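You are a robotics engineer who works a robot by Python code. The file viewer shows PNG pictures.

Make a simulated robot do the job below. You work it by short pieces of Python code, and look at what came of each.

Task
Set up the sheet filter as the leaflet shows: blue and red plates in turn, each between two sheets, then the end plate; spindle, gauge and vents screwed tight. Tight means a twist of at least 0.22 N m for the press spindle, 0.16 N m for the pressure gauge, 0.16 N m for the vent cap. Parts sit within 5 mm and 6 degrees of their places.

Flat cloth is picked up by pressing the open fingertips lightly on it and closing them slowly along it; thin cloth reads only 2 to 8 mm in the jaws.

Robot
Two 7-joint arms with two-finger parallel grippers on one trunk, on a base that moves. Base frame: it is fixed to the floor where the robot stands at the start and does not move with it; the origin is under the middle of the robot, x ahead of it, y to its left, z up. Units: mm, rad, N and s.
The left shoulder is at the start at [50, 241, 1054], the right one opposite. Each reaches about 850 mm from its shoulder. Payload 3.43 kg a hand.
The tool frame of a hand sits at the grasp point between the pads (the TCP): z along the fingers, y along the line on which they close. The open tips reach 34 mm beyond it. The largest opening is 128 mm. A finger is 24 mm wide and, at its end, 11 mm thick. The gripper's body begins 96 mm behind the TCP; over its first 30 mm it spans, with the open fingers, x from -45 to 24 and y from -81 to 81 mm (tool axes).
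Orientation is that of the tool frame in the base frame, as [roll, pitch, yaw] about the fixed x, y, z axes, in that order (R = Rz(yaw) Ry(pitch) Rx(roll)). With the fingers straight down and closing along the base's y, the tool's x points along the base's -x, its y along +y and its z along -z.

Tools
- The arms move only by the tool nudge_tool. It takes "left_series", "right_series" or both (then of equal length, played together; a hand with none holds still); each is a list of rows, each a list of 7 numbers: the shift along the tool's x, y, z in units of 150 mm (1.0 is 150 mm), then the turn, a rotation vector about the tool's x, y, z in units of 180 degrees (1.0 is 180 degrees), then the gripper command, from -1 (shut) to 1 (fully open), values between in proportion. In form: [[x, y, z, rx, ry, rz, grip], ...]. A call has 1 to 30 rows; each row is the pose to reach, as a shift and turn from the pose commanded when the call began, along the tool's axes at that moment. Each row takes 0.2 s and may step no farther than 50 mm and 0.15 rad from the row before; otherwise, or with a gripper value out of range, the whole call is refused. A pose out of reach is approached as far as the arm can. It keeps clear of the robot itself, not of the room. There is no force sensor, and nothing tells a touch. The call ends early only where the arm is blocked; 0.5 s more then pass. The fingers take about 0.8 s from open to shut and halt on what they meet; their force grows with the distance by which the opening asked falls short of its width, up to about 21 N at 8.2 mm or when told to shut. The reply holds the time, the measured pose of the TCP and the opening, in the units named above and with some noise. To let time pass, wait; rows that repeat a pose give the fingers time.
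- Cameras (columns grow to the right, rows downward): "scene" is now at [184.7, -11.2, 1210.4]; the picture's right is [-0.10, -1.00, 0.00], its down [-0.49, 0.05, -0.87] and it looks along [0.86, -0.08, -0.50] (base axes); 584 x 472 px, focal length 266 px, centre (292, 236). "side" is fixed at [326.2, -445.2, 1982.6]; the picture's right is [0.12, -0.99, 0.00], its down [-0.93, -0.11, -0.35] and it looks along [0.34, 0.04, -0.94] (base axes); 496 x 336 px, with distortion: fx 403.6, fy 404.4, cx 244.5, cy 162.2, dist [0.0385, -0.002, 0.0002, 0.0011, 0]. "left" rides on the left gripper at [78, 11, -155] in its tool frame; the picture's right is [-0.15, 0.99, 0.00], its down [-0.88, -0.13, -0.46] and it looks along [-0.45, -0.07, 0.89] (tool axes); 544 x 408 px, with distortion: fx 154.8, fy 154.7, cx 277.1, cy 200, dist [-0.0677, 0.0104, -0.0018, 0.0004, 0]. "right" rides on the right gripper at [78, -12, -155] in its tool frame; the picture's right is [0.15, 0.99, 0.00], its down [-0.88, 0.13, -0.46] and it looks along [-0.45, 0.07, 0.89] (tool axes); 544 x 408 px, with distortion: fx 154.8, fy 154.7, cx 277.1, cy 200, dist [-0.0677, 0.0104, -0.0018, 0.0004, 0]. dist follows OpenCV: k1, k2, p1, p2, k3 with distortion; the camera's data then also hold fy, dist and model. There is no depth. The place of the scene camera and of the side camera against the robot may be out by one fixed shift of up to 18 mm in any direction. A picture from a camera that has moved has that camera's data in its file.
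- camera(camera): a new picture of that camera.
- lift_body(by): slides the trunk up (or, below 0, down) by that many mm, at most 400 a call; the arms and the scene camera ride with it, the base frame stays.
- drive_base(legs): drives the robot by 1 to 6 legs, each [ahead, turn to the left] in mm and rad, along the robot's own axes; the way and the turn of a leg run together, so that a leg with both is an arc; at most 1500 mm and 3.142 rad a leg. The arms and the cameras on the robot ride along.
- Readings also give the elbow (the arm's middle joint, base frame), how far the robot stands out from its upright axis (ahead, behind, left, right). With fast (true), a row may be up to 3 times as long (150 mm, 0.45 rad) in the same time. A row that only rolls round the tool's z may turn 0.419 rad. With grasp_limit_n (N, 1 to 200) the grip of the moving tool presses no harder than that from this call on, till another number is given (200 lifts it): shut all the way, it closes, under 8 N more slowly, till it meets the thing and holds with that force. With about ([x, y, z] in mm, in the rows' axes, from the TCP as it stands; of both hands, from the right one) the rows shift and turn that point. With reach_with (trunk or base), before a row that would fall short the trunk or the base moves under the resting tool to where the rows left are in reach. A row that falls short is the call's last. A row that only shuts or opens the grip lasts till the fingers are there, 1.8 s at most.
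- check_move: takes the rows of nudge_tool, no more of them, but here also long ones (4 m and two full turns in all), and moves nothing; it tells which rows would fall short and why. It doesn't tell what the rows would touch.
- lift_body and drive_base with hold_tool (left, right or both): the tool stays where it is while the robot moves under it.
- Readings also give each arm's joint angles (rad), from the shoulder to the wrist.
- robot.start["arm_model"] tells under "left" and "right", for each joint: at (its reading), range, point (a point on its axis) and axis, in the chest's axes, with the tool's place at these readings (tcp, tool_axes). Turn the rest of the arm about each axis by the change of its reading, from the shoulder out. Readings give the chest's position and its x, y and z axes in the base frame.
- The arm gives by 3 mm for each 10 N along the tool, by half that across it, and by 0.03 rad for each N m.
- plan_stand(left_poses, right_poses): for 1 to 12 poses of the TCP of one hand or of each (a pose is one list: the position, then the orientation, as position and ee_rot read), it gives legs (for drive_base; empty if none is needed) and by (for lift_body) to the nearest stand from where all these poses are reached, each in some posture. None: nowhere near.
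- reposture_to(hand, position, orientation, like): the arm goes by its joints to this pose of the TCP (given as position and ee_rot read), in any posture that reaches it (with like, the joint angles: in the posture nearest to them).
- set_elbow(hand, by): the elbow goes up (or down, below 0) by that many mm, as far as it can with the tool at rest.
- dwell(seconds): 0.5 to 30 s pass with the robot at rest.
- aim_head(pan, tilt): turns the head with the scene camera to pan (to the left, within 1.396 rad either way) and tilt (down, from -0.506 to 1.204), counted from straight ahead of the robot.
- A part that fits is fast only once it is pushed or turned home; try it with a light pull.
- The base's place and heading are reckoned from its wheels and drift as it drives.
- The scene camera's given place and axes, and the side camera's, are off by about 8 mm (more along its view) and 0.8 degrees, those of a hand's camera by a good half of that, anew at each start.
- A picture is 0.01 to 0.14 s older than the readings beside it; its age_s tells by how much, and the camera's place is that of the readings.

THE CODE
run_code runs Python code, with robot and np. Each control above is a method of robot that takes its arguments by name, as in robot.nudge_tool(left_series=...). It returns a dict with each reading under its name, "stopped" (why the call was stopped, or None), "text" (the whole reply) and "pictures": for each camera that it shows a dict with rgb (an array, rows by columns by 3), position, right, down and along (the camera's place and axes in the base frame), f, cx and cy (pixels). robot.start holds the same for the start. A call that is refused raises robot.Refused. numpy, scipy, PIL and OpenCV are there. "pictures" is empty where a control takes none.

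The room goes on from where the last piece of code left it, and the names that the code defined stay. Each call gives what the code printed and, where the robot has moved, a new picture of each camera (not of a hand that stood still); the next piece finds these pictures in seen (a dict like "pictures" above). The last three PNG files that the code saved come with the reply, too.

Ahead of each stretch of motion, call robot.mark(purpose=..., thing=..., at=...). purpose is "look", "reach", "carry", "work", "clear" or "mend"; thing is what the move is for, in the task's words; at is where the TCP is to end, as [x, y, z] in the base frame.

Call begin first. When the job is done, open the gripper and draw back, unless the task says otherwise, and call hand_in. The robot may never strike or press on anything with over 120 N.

Request:
begin()

```text
The code runs in /workdir/runs/start0.
time: 0.0
left_position: [341.2, 151.1, 1023.1]
left_ee_rot: [-3.14, 0.0, -3.142]
left_opening: 127.9
left_joint angles: [1.812, 0.656, -1.126, 1.984, -1.121, 2.011, -1.667]
left_elbow: [295.9, 417.2, 1121.0]
right_position: [411.7, -155.9, 1064.7]
right_ee_rot: [3.141, -0.002, 3.141]
right_opening: 127.8
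right_joint angles: [1.986, 0.59, -1.318, 1.635, -1.155, 2.011, -1.958]
right_elbow: [291.9, -396.8, 1166.2]
trunk travel left (down, up): [-225.0, 176.0]
robot x, y, heading: [0.1, 0.9, 0.003]
stands out: [457.0, 280.0, 484.0, 466.0]
chest position: [-0.5, -0.2, 1054.7]
chest axes: [[1.0, 0.0, 0.0], [0.0, 1.0, 0.0], [0.0, 0.0, 1.0]]
head pan, tilt: [-0.098, 0.52]
at 0 s; pictures: scene, right, left, side
```

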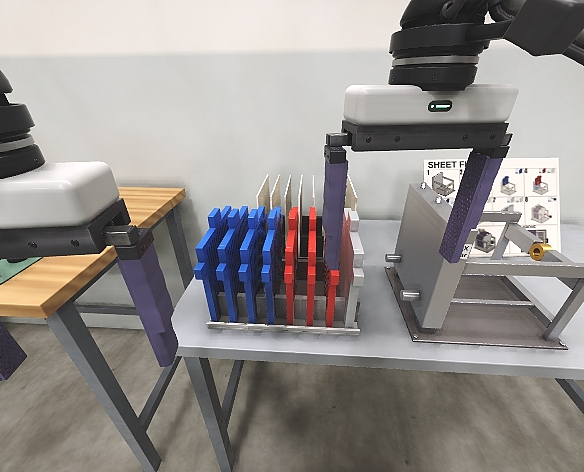

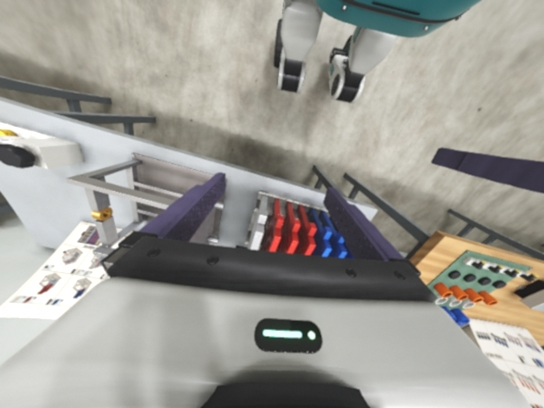

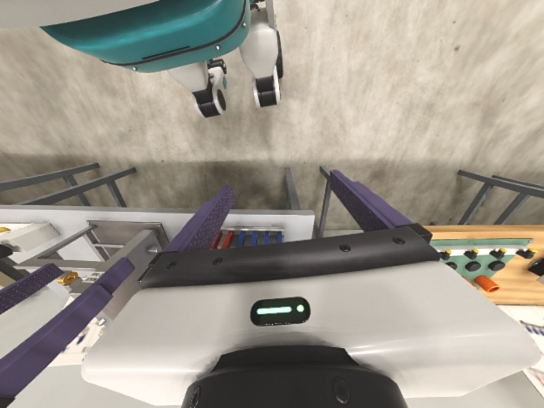

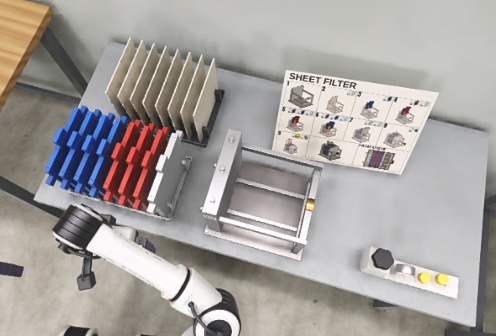

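```python
from PIL import Image
import cv2, json
P=robot.start['pictures']
for k,v in P.items():
    print(k,{a:(b if a!='rgb' else b.shape) for a,b in v.items()})
print({k:v for k,v in robot.start.items() if k not in('pictures',)})
def crop(p,box,s,name):
    im=Image.fromarray(p['rgb'] if isinstance(p,dict) else p).crop(box)
    im=im.resize((int(im.width*s),int(im.height*s)),Image.LANCZOS); im.save(name)
crop(P['side'],(260,60,450,185),7,'a.png')
crop(P['side'],(20,20,340,280),4,'b.png')
crop(P['scene'],(170,140,584,380),3.4,'c.png')
```

```text
scene {'position': array([ 184.7,  -11.2, 1210.4]), 'right': array([-0.0972, -0.9953,  0.    ]), 'down': array([-0.4939,  0.0482, -0.8682]), 'along': array([ 0.8641, -0.0844, -0.4962]), 'f': 266.0, 'cx': 292.0, 'cy': 236.0, 'age_s': 0.034, 'rgb': (472, 584, 3)}
right {'position': array([ 334.2, -168.8, 1219.7]), 'right': array([-0.1471,  0.9891, -0.0011]), 'down': array([0.881 , 0.1316, 0.4545]), 'along': array([ 0.4496,  0.0659, -0.8908]), 'f': 154.8, 'cx': 277.1, 'cy': 200.0, 'fy': 154.7, 'dist': array([-0.0677,  0.0104, -0.0018,  0.0004,  0.    ]), 'model': 'radial', 'age_s': 0.047, 'rgb': (408, 544, 3)}
left {'position': array([ 262.5,  161.3, 1178.8]), 'right': array([ 0.1459,  0.9893, -0.0027]), 'down': array([ 0.8812, -0.1288,  0.455 ]), 'along': array([ 0.4497, -0.0689, -0.8905]), 'f': 154.8, 'cx': 277.1, 'cy': 200.0, 'fy': 154.7, 'dist': array([-0.0677,  0.0104, -0.0018,  0.0004,  0.    ]), 'model': 'radial', 'age_s': 0.025, 'rgb': (408, 544, 3)}
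side {'position': array([ 326.2, -445.2, 1982.6]), 'right': array([ 0.1196, -0.9928,  0.    ]), 'down': array([-0.9317, -0.1122, -0.3453]), 'along': array([ 0.3429,  0.0413, -0.9385]), 'f': 403.6, 'cx': 244.5, 'cy': 162.2, 'fy': 404.4, 'dist': array([ 0.0385, -0.002 ,  0.0002,  0.0011,  0.    ]), 'model': 'radial', 'age_s': 0.034, 'rgb': (336, 496, 3)}
{'stopped': None, 'text': 'time: 0.0\nleft_position: [341.2, 151.1, 1023.1]\nleft_ee_rot: [-3.14, 0.0, -3.142]\nleft_opening: 127.9\nleft_joint angles: [1.812, 0.656, -1.126, 1.984, -1.121, 2.011, -1.667]\nleft_elbow: [295.9, 417.2, 1121.0]\nright_position: [411.7, -155.9, 1064.7]\nright_ee_rot: [3.141, -0.002, 3.141]\nright_opening: 127.8\nright_joint angles: [1.986, 0.59, -1.318, 1.635, -1.155, 2.011, -1.958]\nright_elbow: [291.9, -396.8, 1166.2]\ntrunk travel left (down, up): [-225.0, 176.0]\nrobot x, y, heading: [0.1, 0.9, 0.003]\nstands out: [457.0, 280.0, 484.0, 466.0]\nchest position: [-0.5, -0.2, 1054.7]\nchest axes: [[1.0, 0.0, 0.0], [0.0, 1.0, 0.0], [0.0, 0.0, 1.0]]\nhead pan, tilt: [-0.098, 0.52]', 'time': 0.0, 'left_position': [341.2, 151.1, 1023.1], 'left_ee_rot': [-3.14, 0.0, -3.142], 'left_opening': 127.9, 'left_joint angles': [1.812, 0.656, -1.126, 1.984, -1.121, 2.011, -1.667], 'left_elbow': [295.9, 417.2, 1121.0], 'right_position': [411.7, -155.9, 1064.7], 'right_ee_rot': [3.141, -0.002, 3.141], 'right_opening': 127.8, 'right_joint angles': [1.986, 0.59, -1.318, 1.635, -1.155, 2.011, -1.958], 'right_elbow': [291.9, -396.8, 1166.2], 'trunk travel left (down, up)': [-225.0, 176.0], 'robot x, y, heading': [0.1, 0.9, 0.003], 'stands out': [457.0, 280.0, 484.0, 466.0], 'chest position': [-0.5, -0.2, 1054.7], 'chest axes': [[1.0, 0.0, 0.0], [0.0, 1.0, 0.0], [0.0, 0.0, 1.0]], 'head pan, tilt': [-0.098, 0.52], 'arm_model':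 {'left': {'at': [1.81183, 0.65589, -1.12661, 1.98426, -1.11998, 2.00992, -1.66644], 'range': [[-1.15192, 2.96706], [-0.40143, 2.56563], [-2.56563, 2.56563], [0.03491, 2.51327], [-2.86234, 2.86234], [-2.00713, 2.00713], [-3.00197, 3.00197]], 'point': [[50.0, 176.8, 0.0], [50.0, 241.2, 0.0], [121.6, 297.9, 17.6], [297.2, 415.9, 69.6], [323.1, 334.9, 118.4], [340.7, 151.2, 205.4], [340.7, 151.1, 150.4]], 'axis': [[0.0, -1.0, 0.0], [-0.2387, 0.0, 0.9711], [-0.7696, -0.6099, -0.1892], [0.47, -0.3406, -0.8143], [-0.0866, 0.9003, -0.4265], [0.9954, 0.0955, -0.0005], [0.0003, 0.0015, 1.0]], 'slides': [False, False, False, False, False, False, False], 'tcp': [340.7, 150.9, -30.6], 'tool_axes': [[-1.0, 0.0, 0.0003], [0.0, 1.0, -0.0015], [-0.0003, -0.0015, -1.0]]}, 'right': {'at': [1.98688, 0.59079, -1.31703, 1.63468, -1.15611, 2.00992, -1.95756], 'range': [[-1.15192, 2.96706], [-0.40143, 2.56563], [-2.56563, 2.56563], [0.03491, 2.51327], [-2.86234, 2.86234], [-2.00713, 2.00713], [-3.00197, 3.00197]], 'point': [[50.0, -176.7, 0.0], [50.0, -241.1, 0.0], [120.6, -292.9, 31.2], [293.3, -397.7, 113.0], [341.9, -327.4, 161.1], [411.7, -156.5, 247.8], [411.6, -156.4, 192.8]], 'axis': [[0.0, -1.0, 0.0], [0.4042, 0.0, -0.9147], [0.7597, -0.557, 0.3357], [-0.5191, -0.2085, 0.8289], [0.3424, 0.8378, 0.4252], [-0.9259, 0.3778, 0.0012], [-0.0011, 0.0005, -1.0]], 'slides': [False, False, False, False, False, False, False], 'tcp': [411.4, -156.4, 11.8], 'tool_axes': [[-1.0, 0.0006, 0.0011], [0.0006, 1.0, 0.0005], [-0.0011, 0.0005, -1.0]]}}}
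at 0 s; pictures: a.png, b.png, c.png
```

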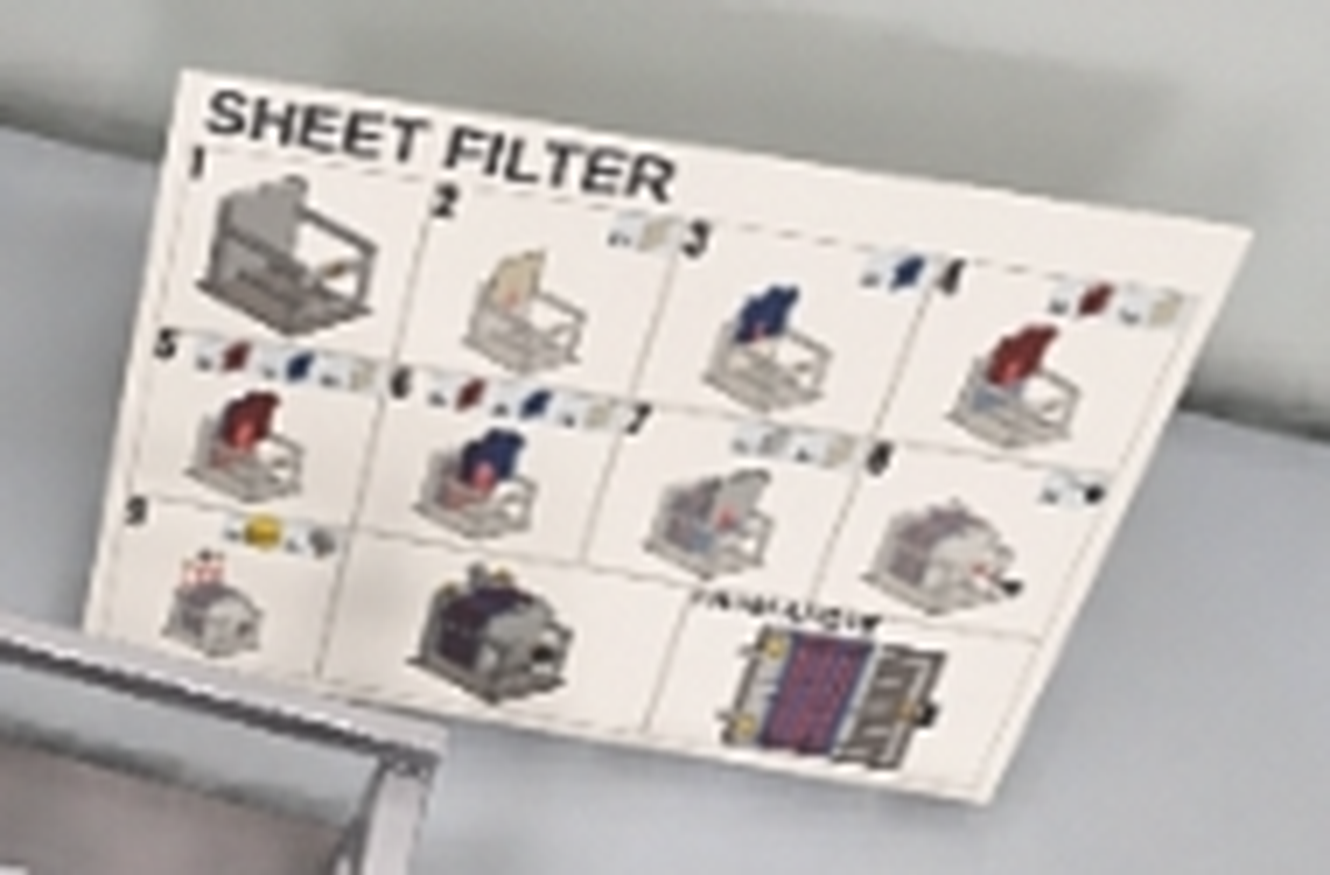

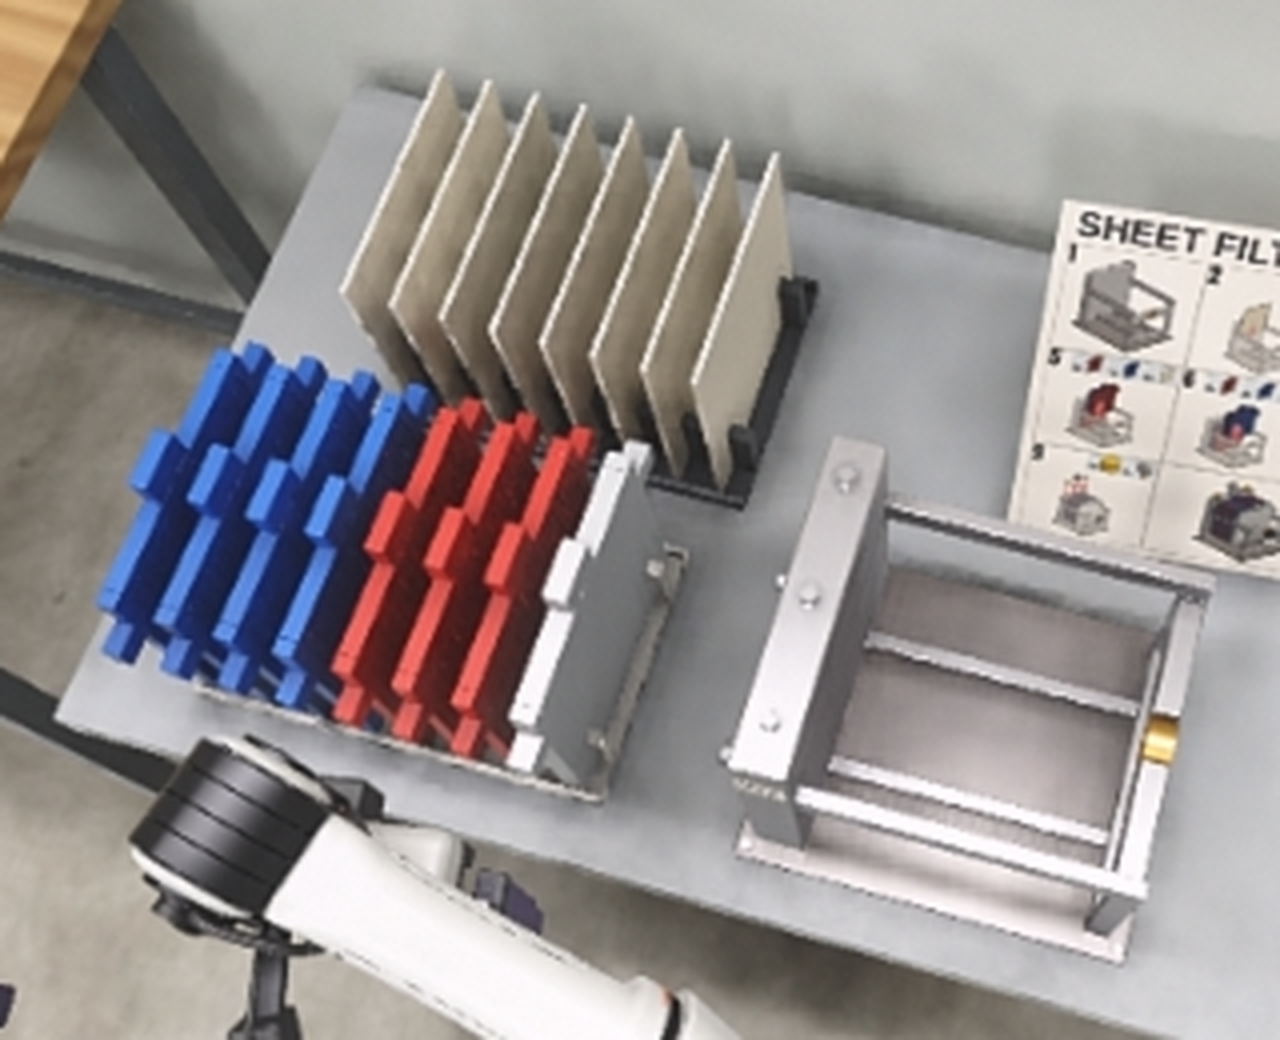

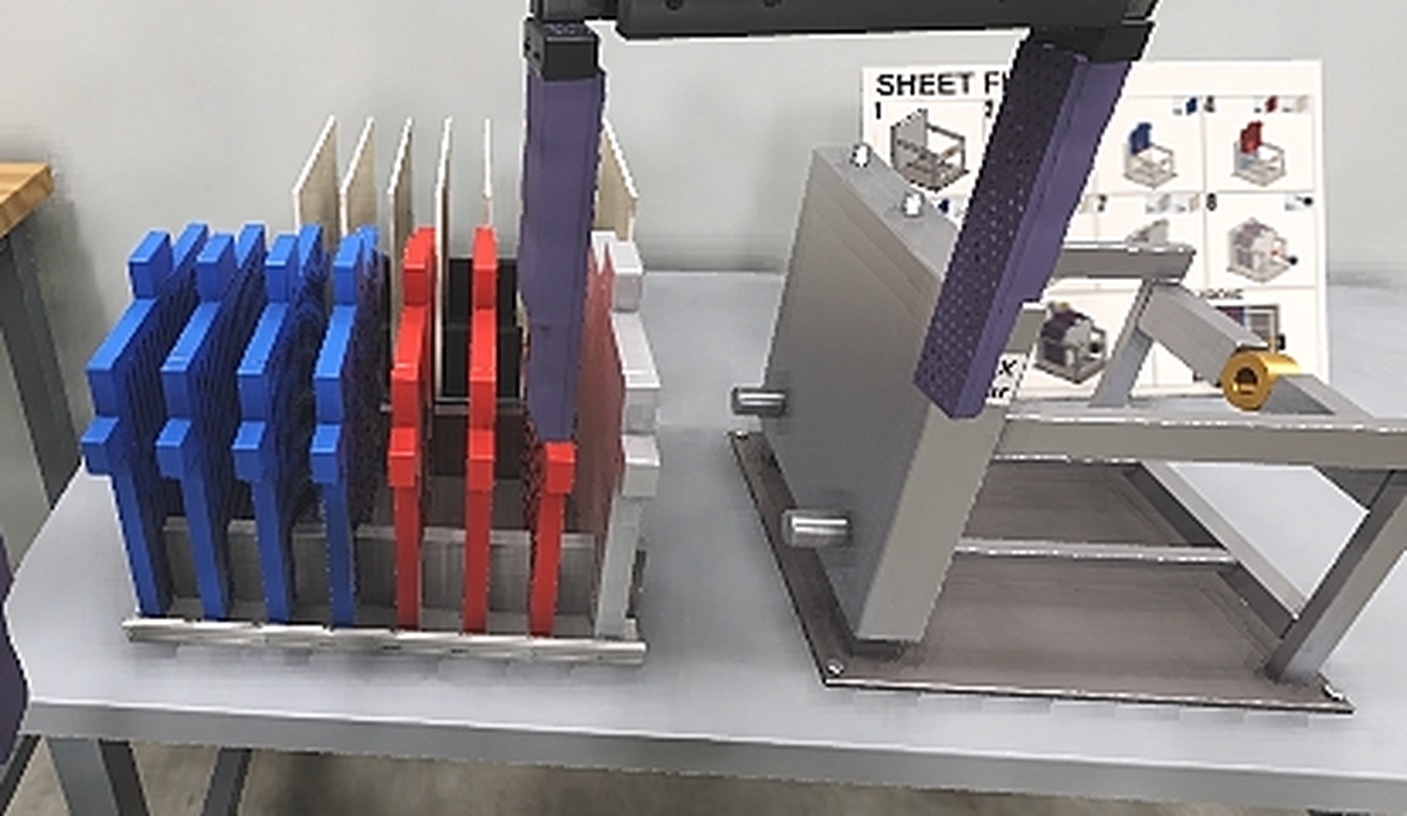

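```python
from scipy.spatial.transform import Rotation as Rot
from scipy.optimize import least_squares
def avg(cam,n=8):
    ps=[robot.camera(camera=cam)['pictures'][cam] for _ in range(n)]
    p=dict(ps[-1]); p['rgb']=np.mean([q['rgb'].astype(float) for q in ps],0).round().astype(np.uint8)
    for k in ('position','right','down','along'): p[k]=np.mean([q[k] for q in ps],0)
    return p
def Kd(p):
    K=np.array([[p['f'],0,p['cx']],[0,p.get('fy',p['f']),p['cy']],[0,0,1.]]); d=np.array(p.get('dist',np.zeros(5)),float); return K,d
def RC(p):
    R=np.array([p['right'],p['down'],p['along']],float); U,_,Vt=np.linalg.svd(R); return U@Vt
def ray(p,uv):
    K,d=Kd(p); x=cv2.undistortPointsIter(np.array([[uv]],float),K,d,None,None,(3,100,1e-9))[0,0]
    v=RC(p).T@np.array([x[0],x[1],1]); return np.array(p['position'],float),v/np.linalg.norm(v)
def proj(p,X):
    K,d=Kd(p); X=np.atleast_2d(np.array(X,float)); c=(X-p['position'])@RC(p).T
    return cv2.projectPoints(c,np.zeros(3),np.zeros(3),K,d)[0][:,0]
def onz(p,uv,z):
    o,v=ray(p,uv); return o+v*(z-o[2])/v[2]
def tri(*obs):
    A=np.zeros((3,3));b=np.zeros(3)
    for p,uv in obs:
        o,v=ray(p,uv); M=np.eye(3)-np.outer(v,v); A+=M;b+=M@o
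    X=np.linalg.solve(A,b); return X,[np.round(proj(p,X)[0]-uv,1) for p,uv in obs]
def zoom(p,box,s,name,pts=None,lines=None,grid=10,gam=1.0):
    rgb=p['rgb']
    if gam!=1: rgb=(255*(rgb/255.)**gam).astype(np.uint8)
    im=np.array(Image.fromarray(rgb).crop(box).resize((int((box[2]-box[0])*s),int((box[3]-box[1])*s)),Image.BICUBIC))
    f=lambda u,v:(int(round((u-box[0]+.5)*s-.5)),int(round((v-box[1]+.5)*s-.5)))
    if grid:
        for u in range((box[0]//grid+1)*grid,box[2],grid):
            x=f(u,0)[0]; cv2.line(im,(x,0),(x,8),(255,255,0),1); cv2.putText(im,str(u),(x-12,20),0,.38,(255,0,255),1)
            for v in range((box[1]//grid+1)*grid,box[3],grid): cv2.circle(im,f(u,v),1,(0,255,0),-1)
        for v in range((box[1]//grid+1)*grid,box[3],grid):
            y=f(0,v)[1]; cv2.line(im,(0,y),(8,y),(255,255,0),1); cv2.putText(im,str(v),(10,y+4),0,.38,(255,0,255),1)
    if pts is not None:
        for u,v in proj(p,pts): cv2.circle(im,f(u,v),3,(255,0,255),1)
    if lines is not None:
        for a,b in lines:
            q=proj(p,np.linspace(a,b,8))
            for i in range(7): cv2.line(im,f(*q[i]),f(*q[i+1]),(0,255,0),1,cv2.LINE_AA)
    Image.fromarray(im).save(name)
np.set_printoptions(precision=2,suppress=True,linewidth=160)
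S0=avg('side',12); C0=avg('scene',12); R0=avg('right',6); L0=avg('left',6)
zoom(S0,(260,60,450,185),7,'a.png',grid=0)
zoom(S0,(345,230,475,310),10,'b.png')
zoom(S0,(190,115,335,270),8,'c.png')
```

```text
at 0 s; pictures: a.png, b.png, c.png
```

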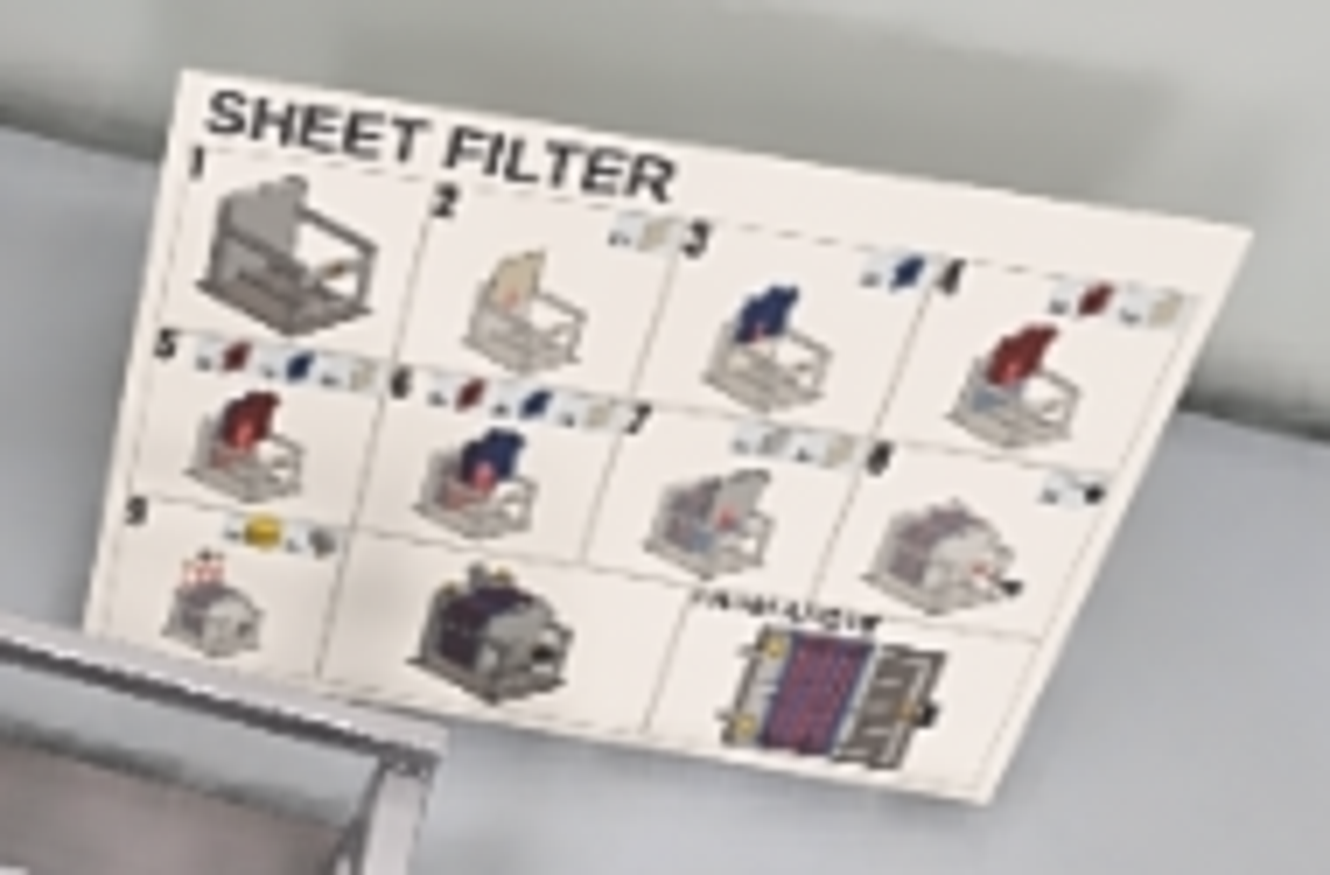

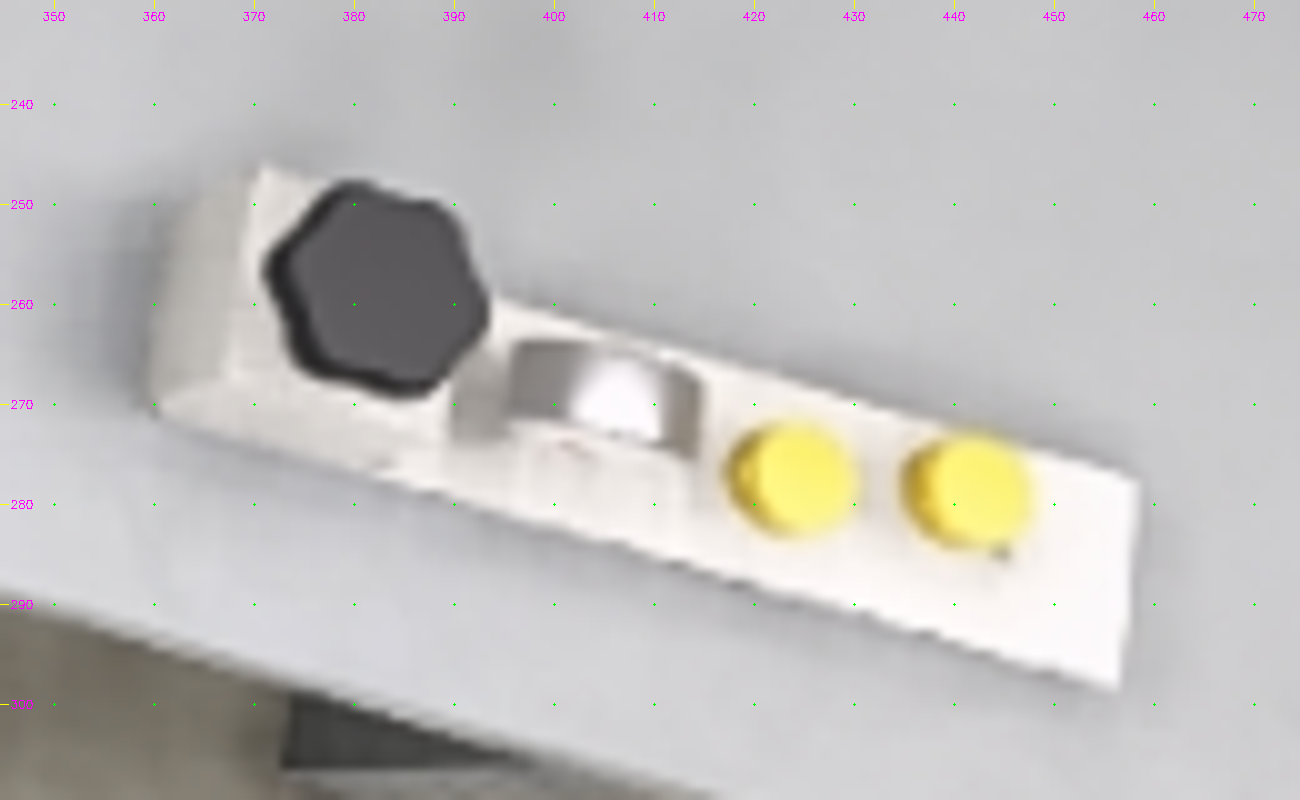

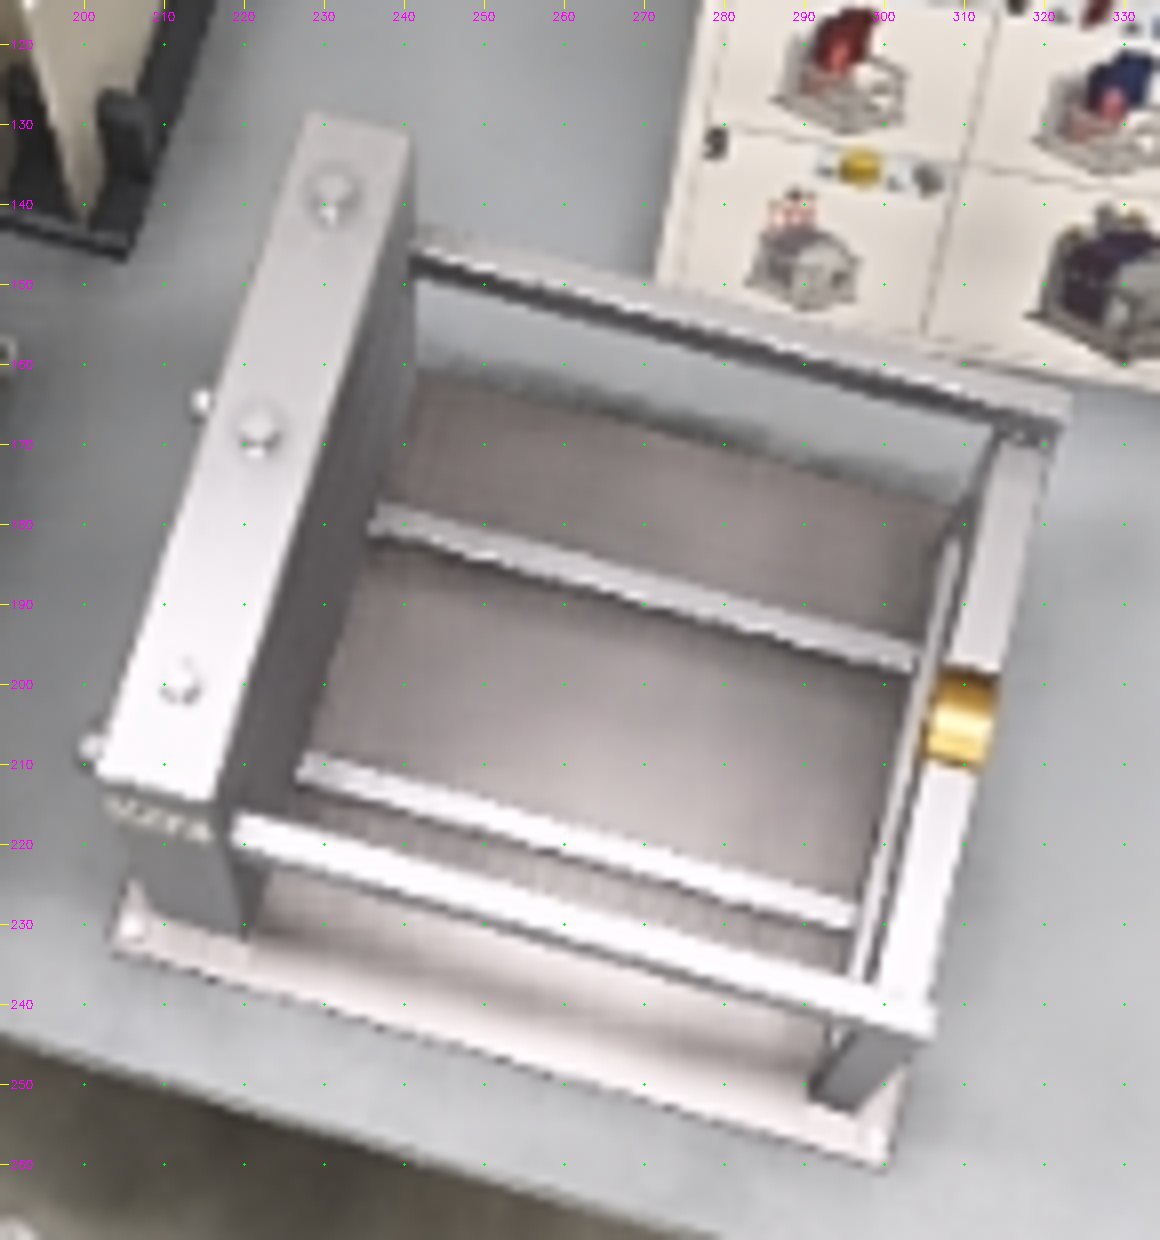

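```python
zoom(C0,(380,165,584,365),6,'a.png')
zoom(C0,(185,165,375,345),7,'b.png')
zoom(S0,(25,25,235,230),6,'c.png')
```

```text
at 0 s; pictures: a.png, b.png, c.png
```

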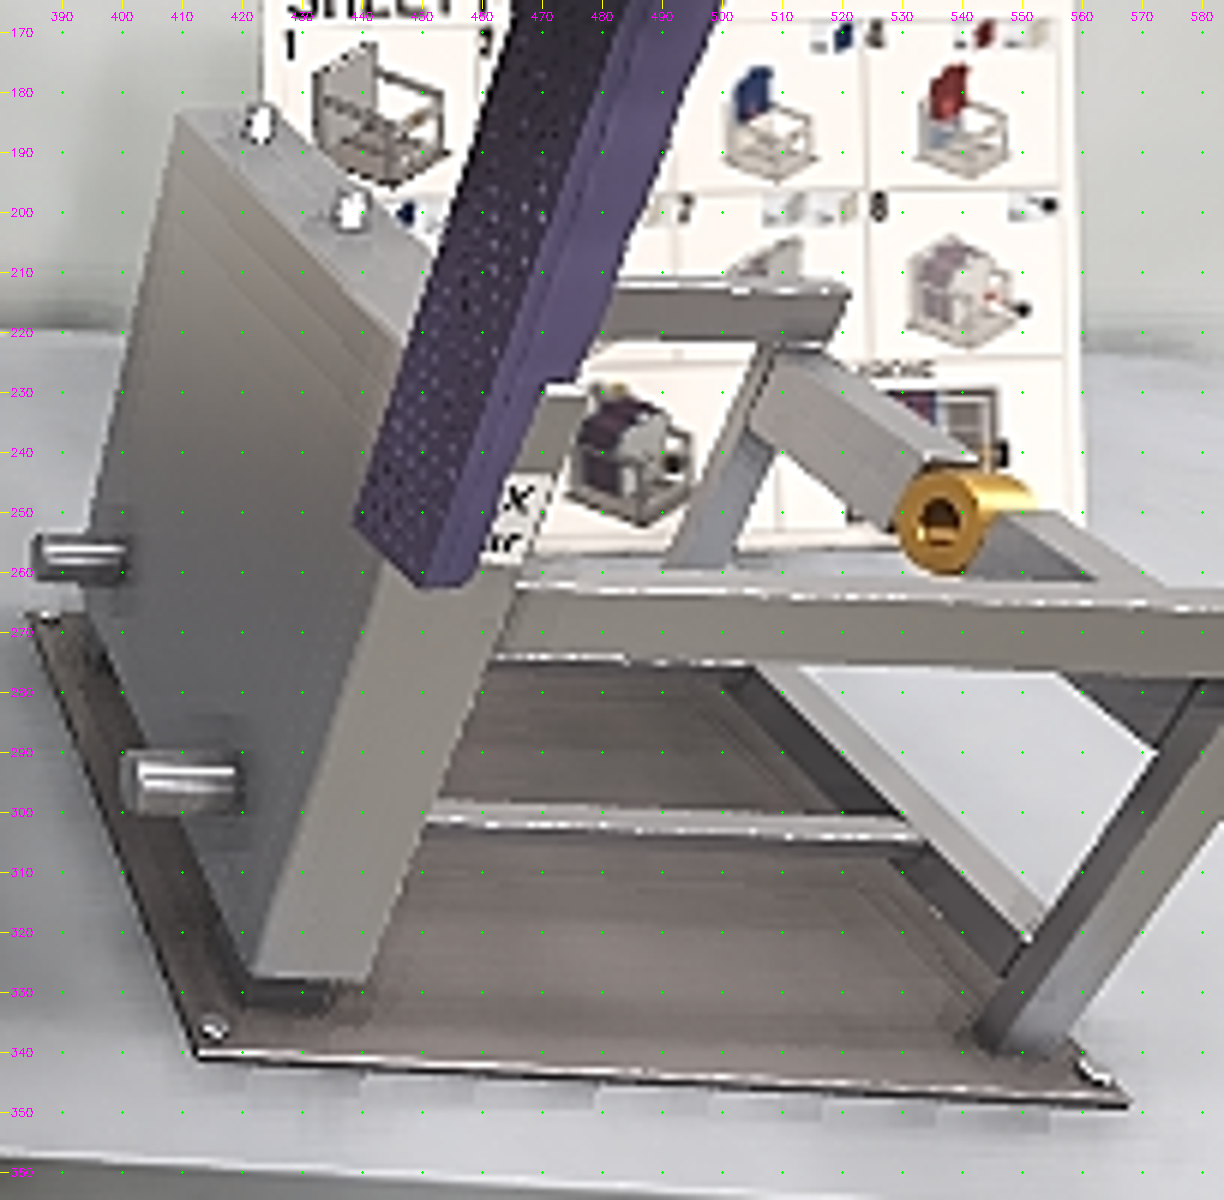

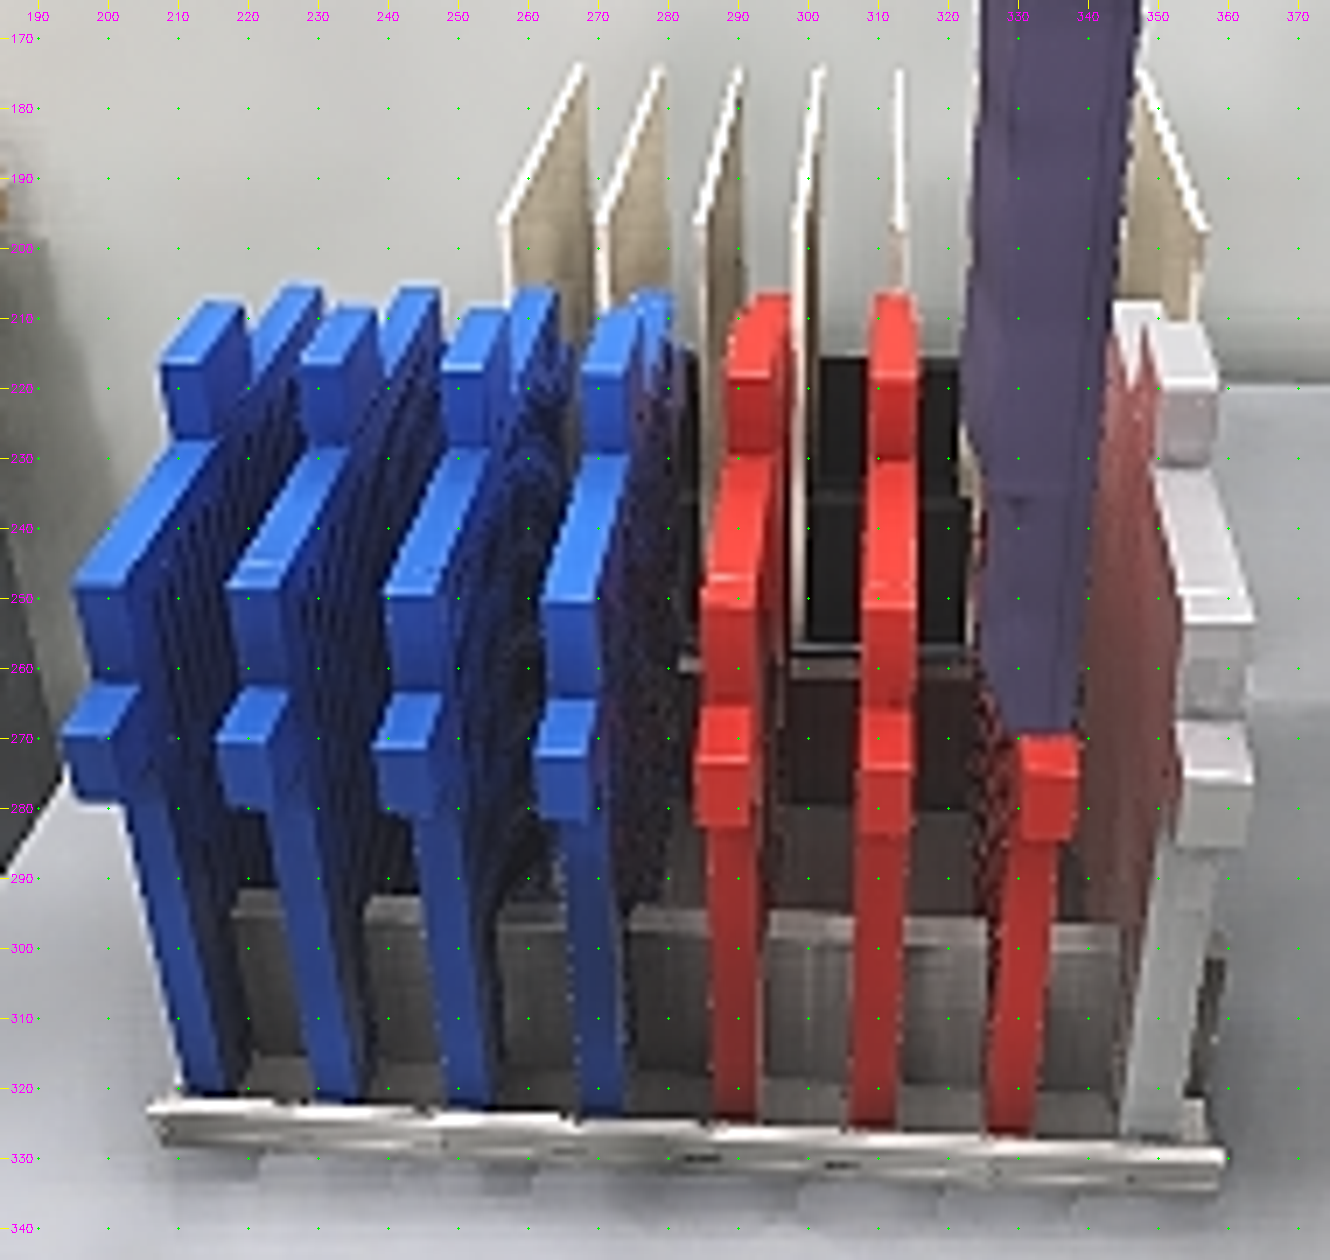

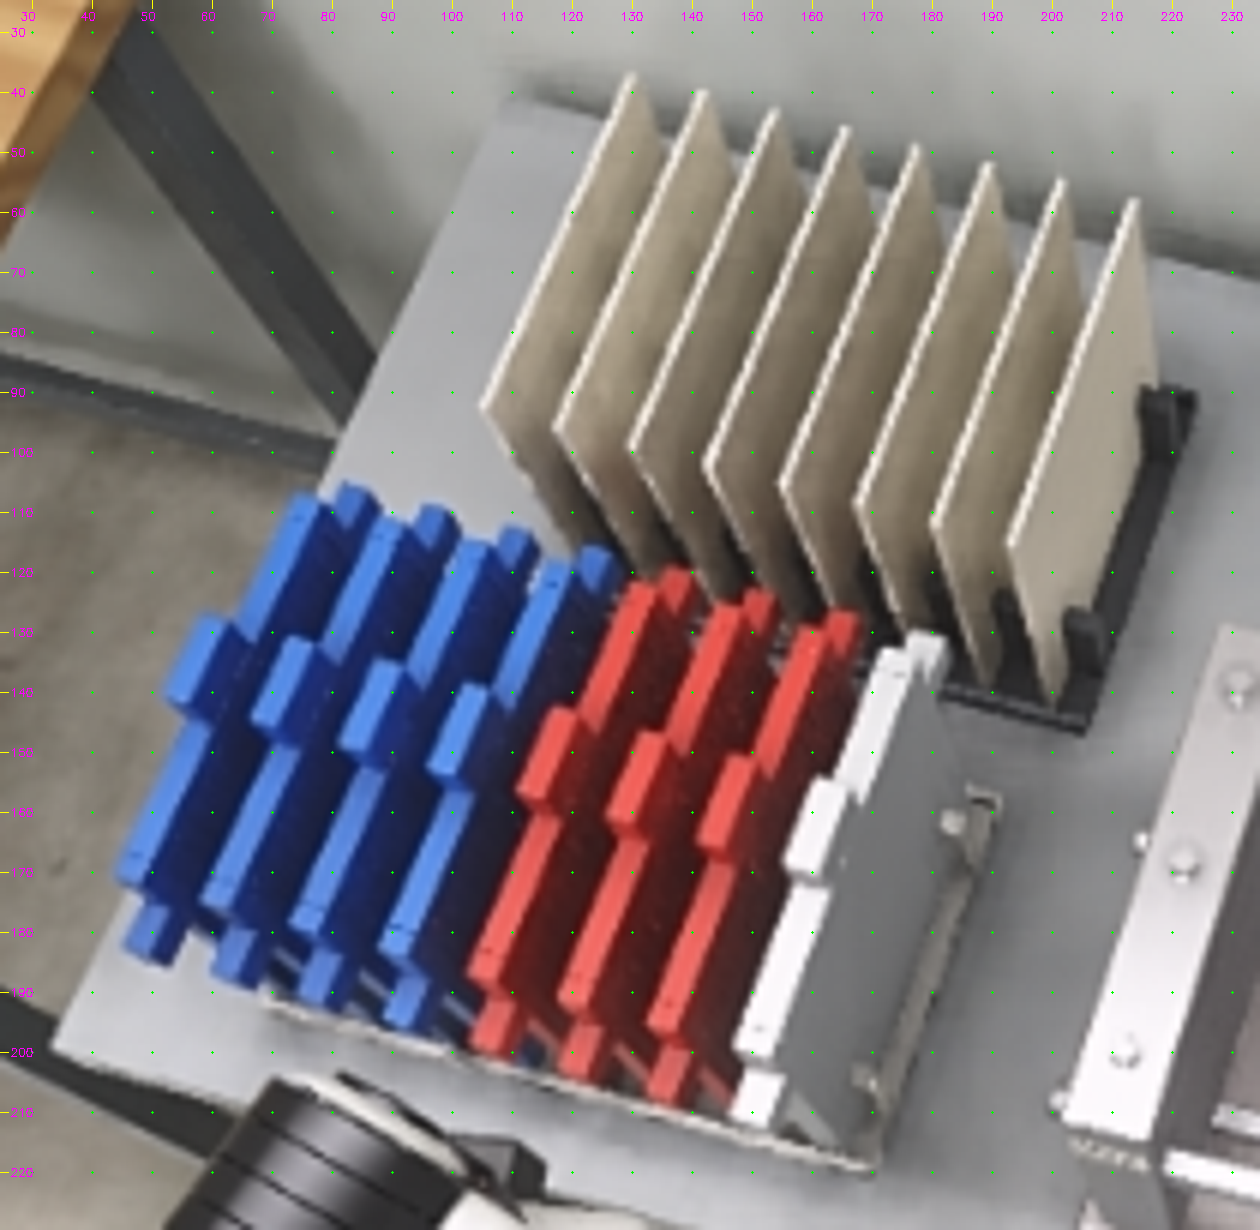

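```python
pairs={
'base_nl':((412,340.3),(203.3,233.3)),
'base_nr':((568,348.5),(300.3,260.3)),
'head_far_l':((409,183.5),(228,128.7)),
'head_near_r':((477.5,230.5),(216.3,214.5)),
'stud_far':((423,183.5),(230.7,138)),
'stud_mid':((438,198),(221.5,167.5)),
'rail_far_end':((521.5,213.5),(322.7,167.5)),
'nut_in':((536.3,251),(305.5,203.8)),
'sheet1_near':((256.3,195.6),(105.3,92.3)),
'sheet1_far':((267.3,174),(129.8,37)),
'sheet8_near':((356.8,197.3),(193,115.7)),
'sheet8_far':((347.3,174.8),(213.5,58)),
'blue1_tab_nl':((207.5,216.3),(52,141.3)),
'blue1_top_nl':((195,248),(44.3,171)),
'end_tab_nl':((351,219.5),(155.3,169.3)),
'end_tab_nr':((358.6,219.5),(161,170.5)),
'end_top_nl':((353.5,253.3),(147,199.5)),
'rack_nr':((359.3,329),(171,219.3)),
'table_nl':((178,345.5),(33,199.3)),
}
for k,(a,b) in pairs.items():
    print(k,*tri((C0,a),(S0,b)))
zoom(R0,(0,100,280,320),4.5,'a.png',grid=20)
zoom(R0,(200,150,400,280),6,'b.png')
zoom(L0,(0,180,320,380),4,'c.png',grid=20)
```

```text
base_nl [ 531.48 -294.33  748.96] [array([-0.6, -0.5]), array([0.2, 0.4])]
base_nr [ 484.16 -594.61  750.09] [array([-2.5, -1.6]), array([0.5, 1.4])]
head_far_l [ 771.37 -348.63 1003.97] [array([-0.7, -0.4]), array([0.5, 0.5])]
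head_near_r [ 538.33 -350.49 1001.92] [array([-1.1, -0.6]), array([0.4, 0.6])]
stud_far [ 739.4  -361.65 1015.13] [array([-1.5, -0.8]), array([0.9, 1.1])]
stud_mid [ 656.64 -348.61 1013.01] [array([-1.6, -0.8]), array([0.8, 1. ])]
rail_far_end [ 713.97 -615.44  940.45] [array([-1.7, -0.8]), array([0.7, 1.2])]
nut_in [ 617.73 -581.15  897.77] [array([-2.4, -1.1]), array([0.7, 1.5])]
sheet1_near [866.93  21.95 951.25] [array([-1.2, -0.6]), array([1.2, 0.6])]
sheet1_far [1061.25   -9.49  952.47] [array([-1.4, -0.8]), array([1.6, 0.9])]
sheet8_near [ 821.6  -241.14  953.97] [array([-1.1, -0.6]), array([0.9, 0.8])]
sheet8_far [1017.73 -271.13  954.21] [array([-0.9, -0.5]), array([0.9, 0.7])]
blue1_tab_nl [690.13 115.51 977.73] [array([-1.6, -0.7]), array([1.3, 0.4])]
blue1_top_nl [614.05 128.27 949.58] [array([-1.3, -0.5]), array([1. , 0.2])]
end_tab_nl [ 644.32 -171.85  978.52] [array([-0.7, -0.4]), array([0.5, 0.4])]
end_tab_nr [ 642.99 -187.06  978.32] [array([-0.6, -0.4]), array([0.4, 0.4])]
end_top_nl [ 568.81 -157.97  948.85] [array([-0.5, -0.3]), array([0.3, 0.3])]
rack_nr [ 560.73 -190.58  760.15] [array([-0.3, -0.2]), array([0.1, 0.2])]
table_nl [562.53 204.77 772.48] [array([-13.4,  -6.2]), array([9.6, 3.8])]
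at 0 s; pictures: a.png, b.png, c.png
```

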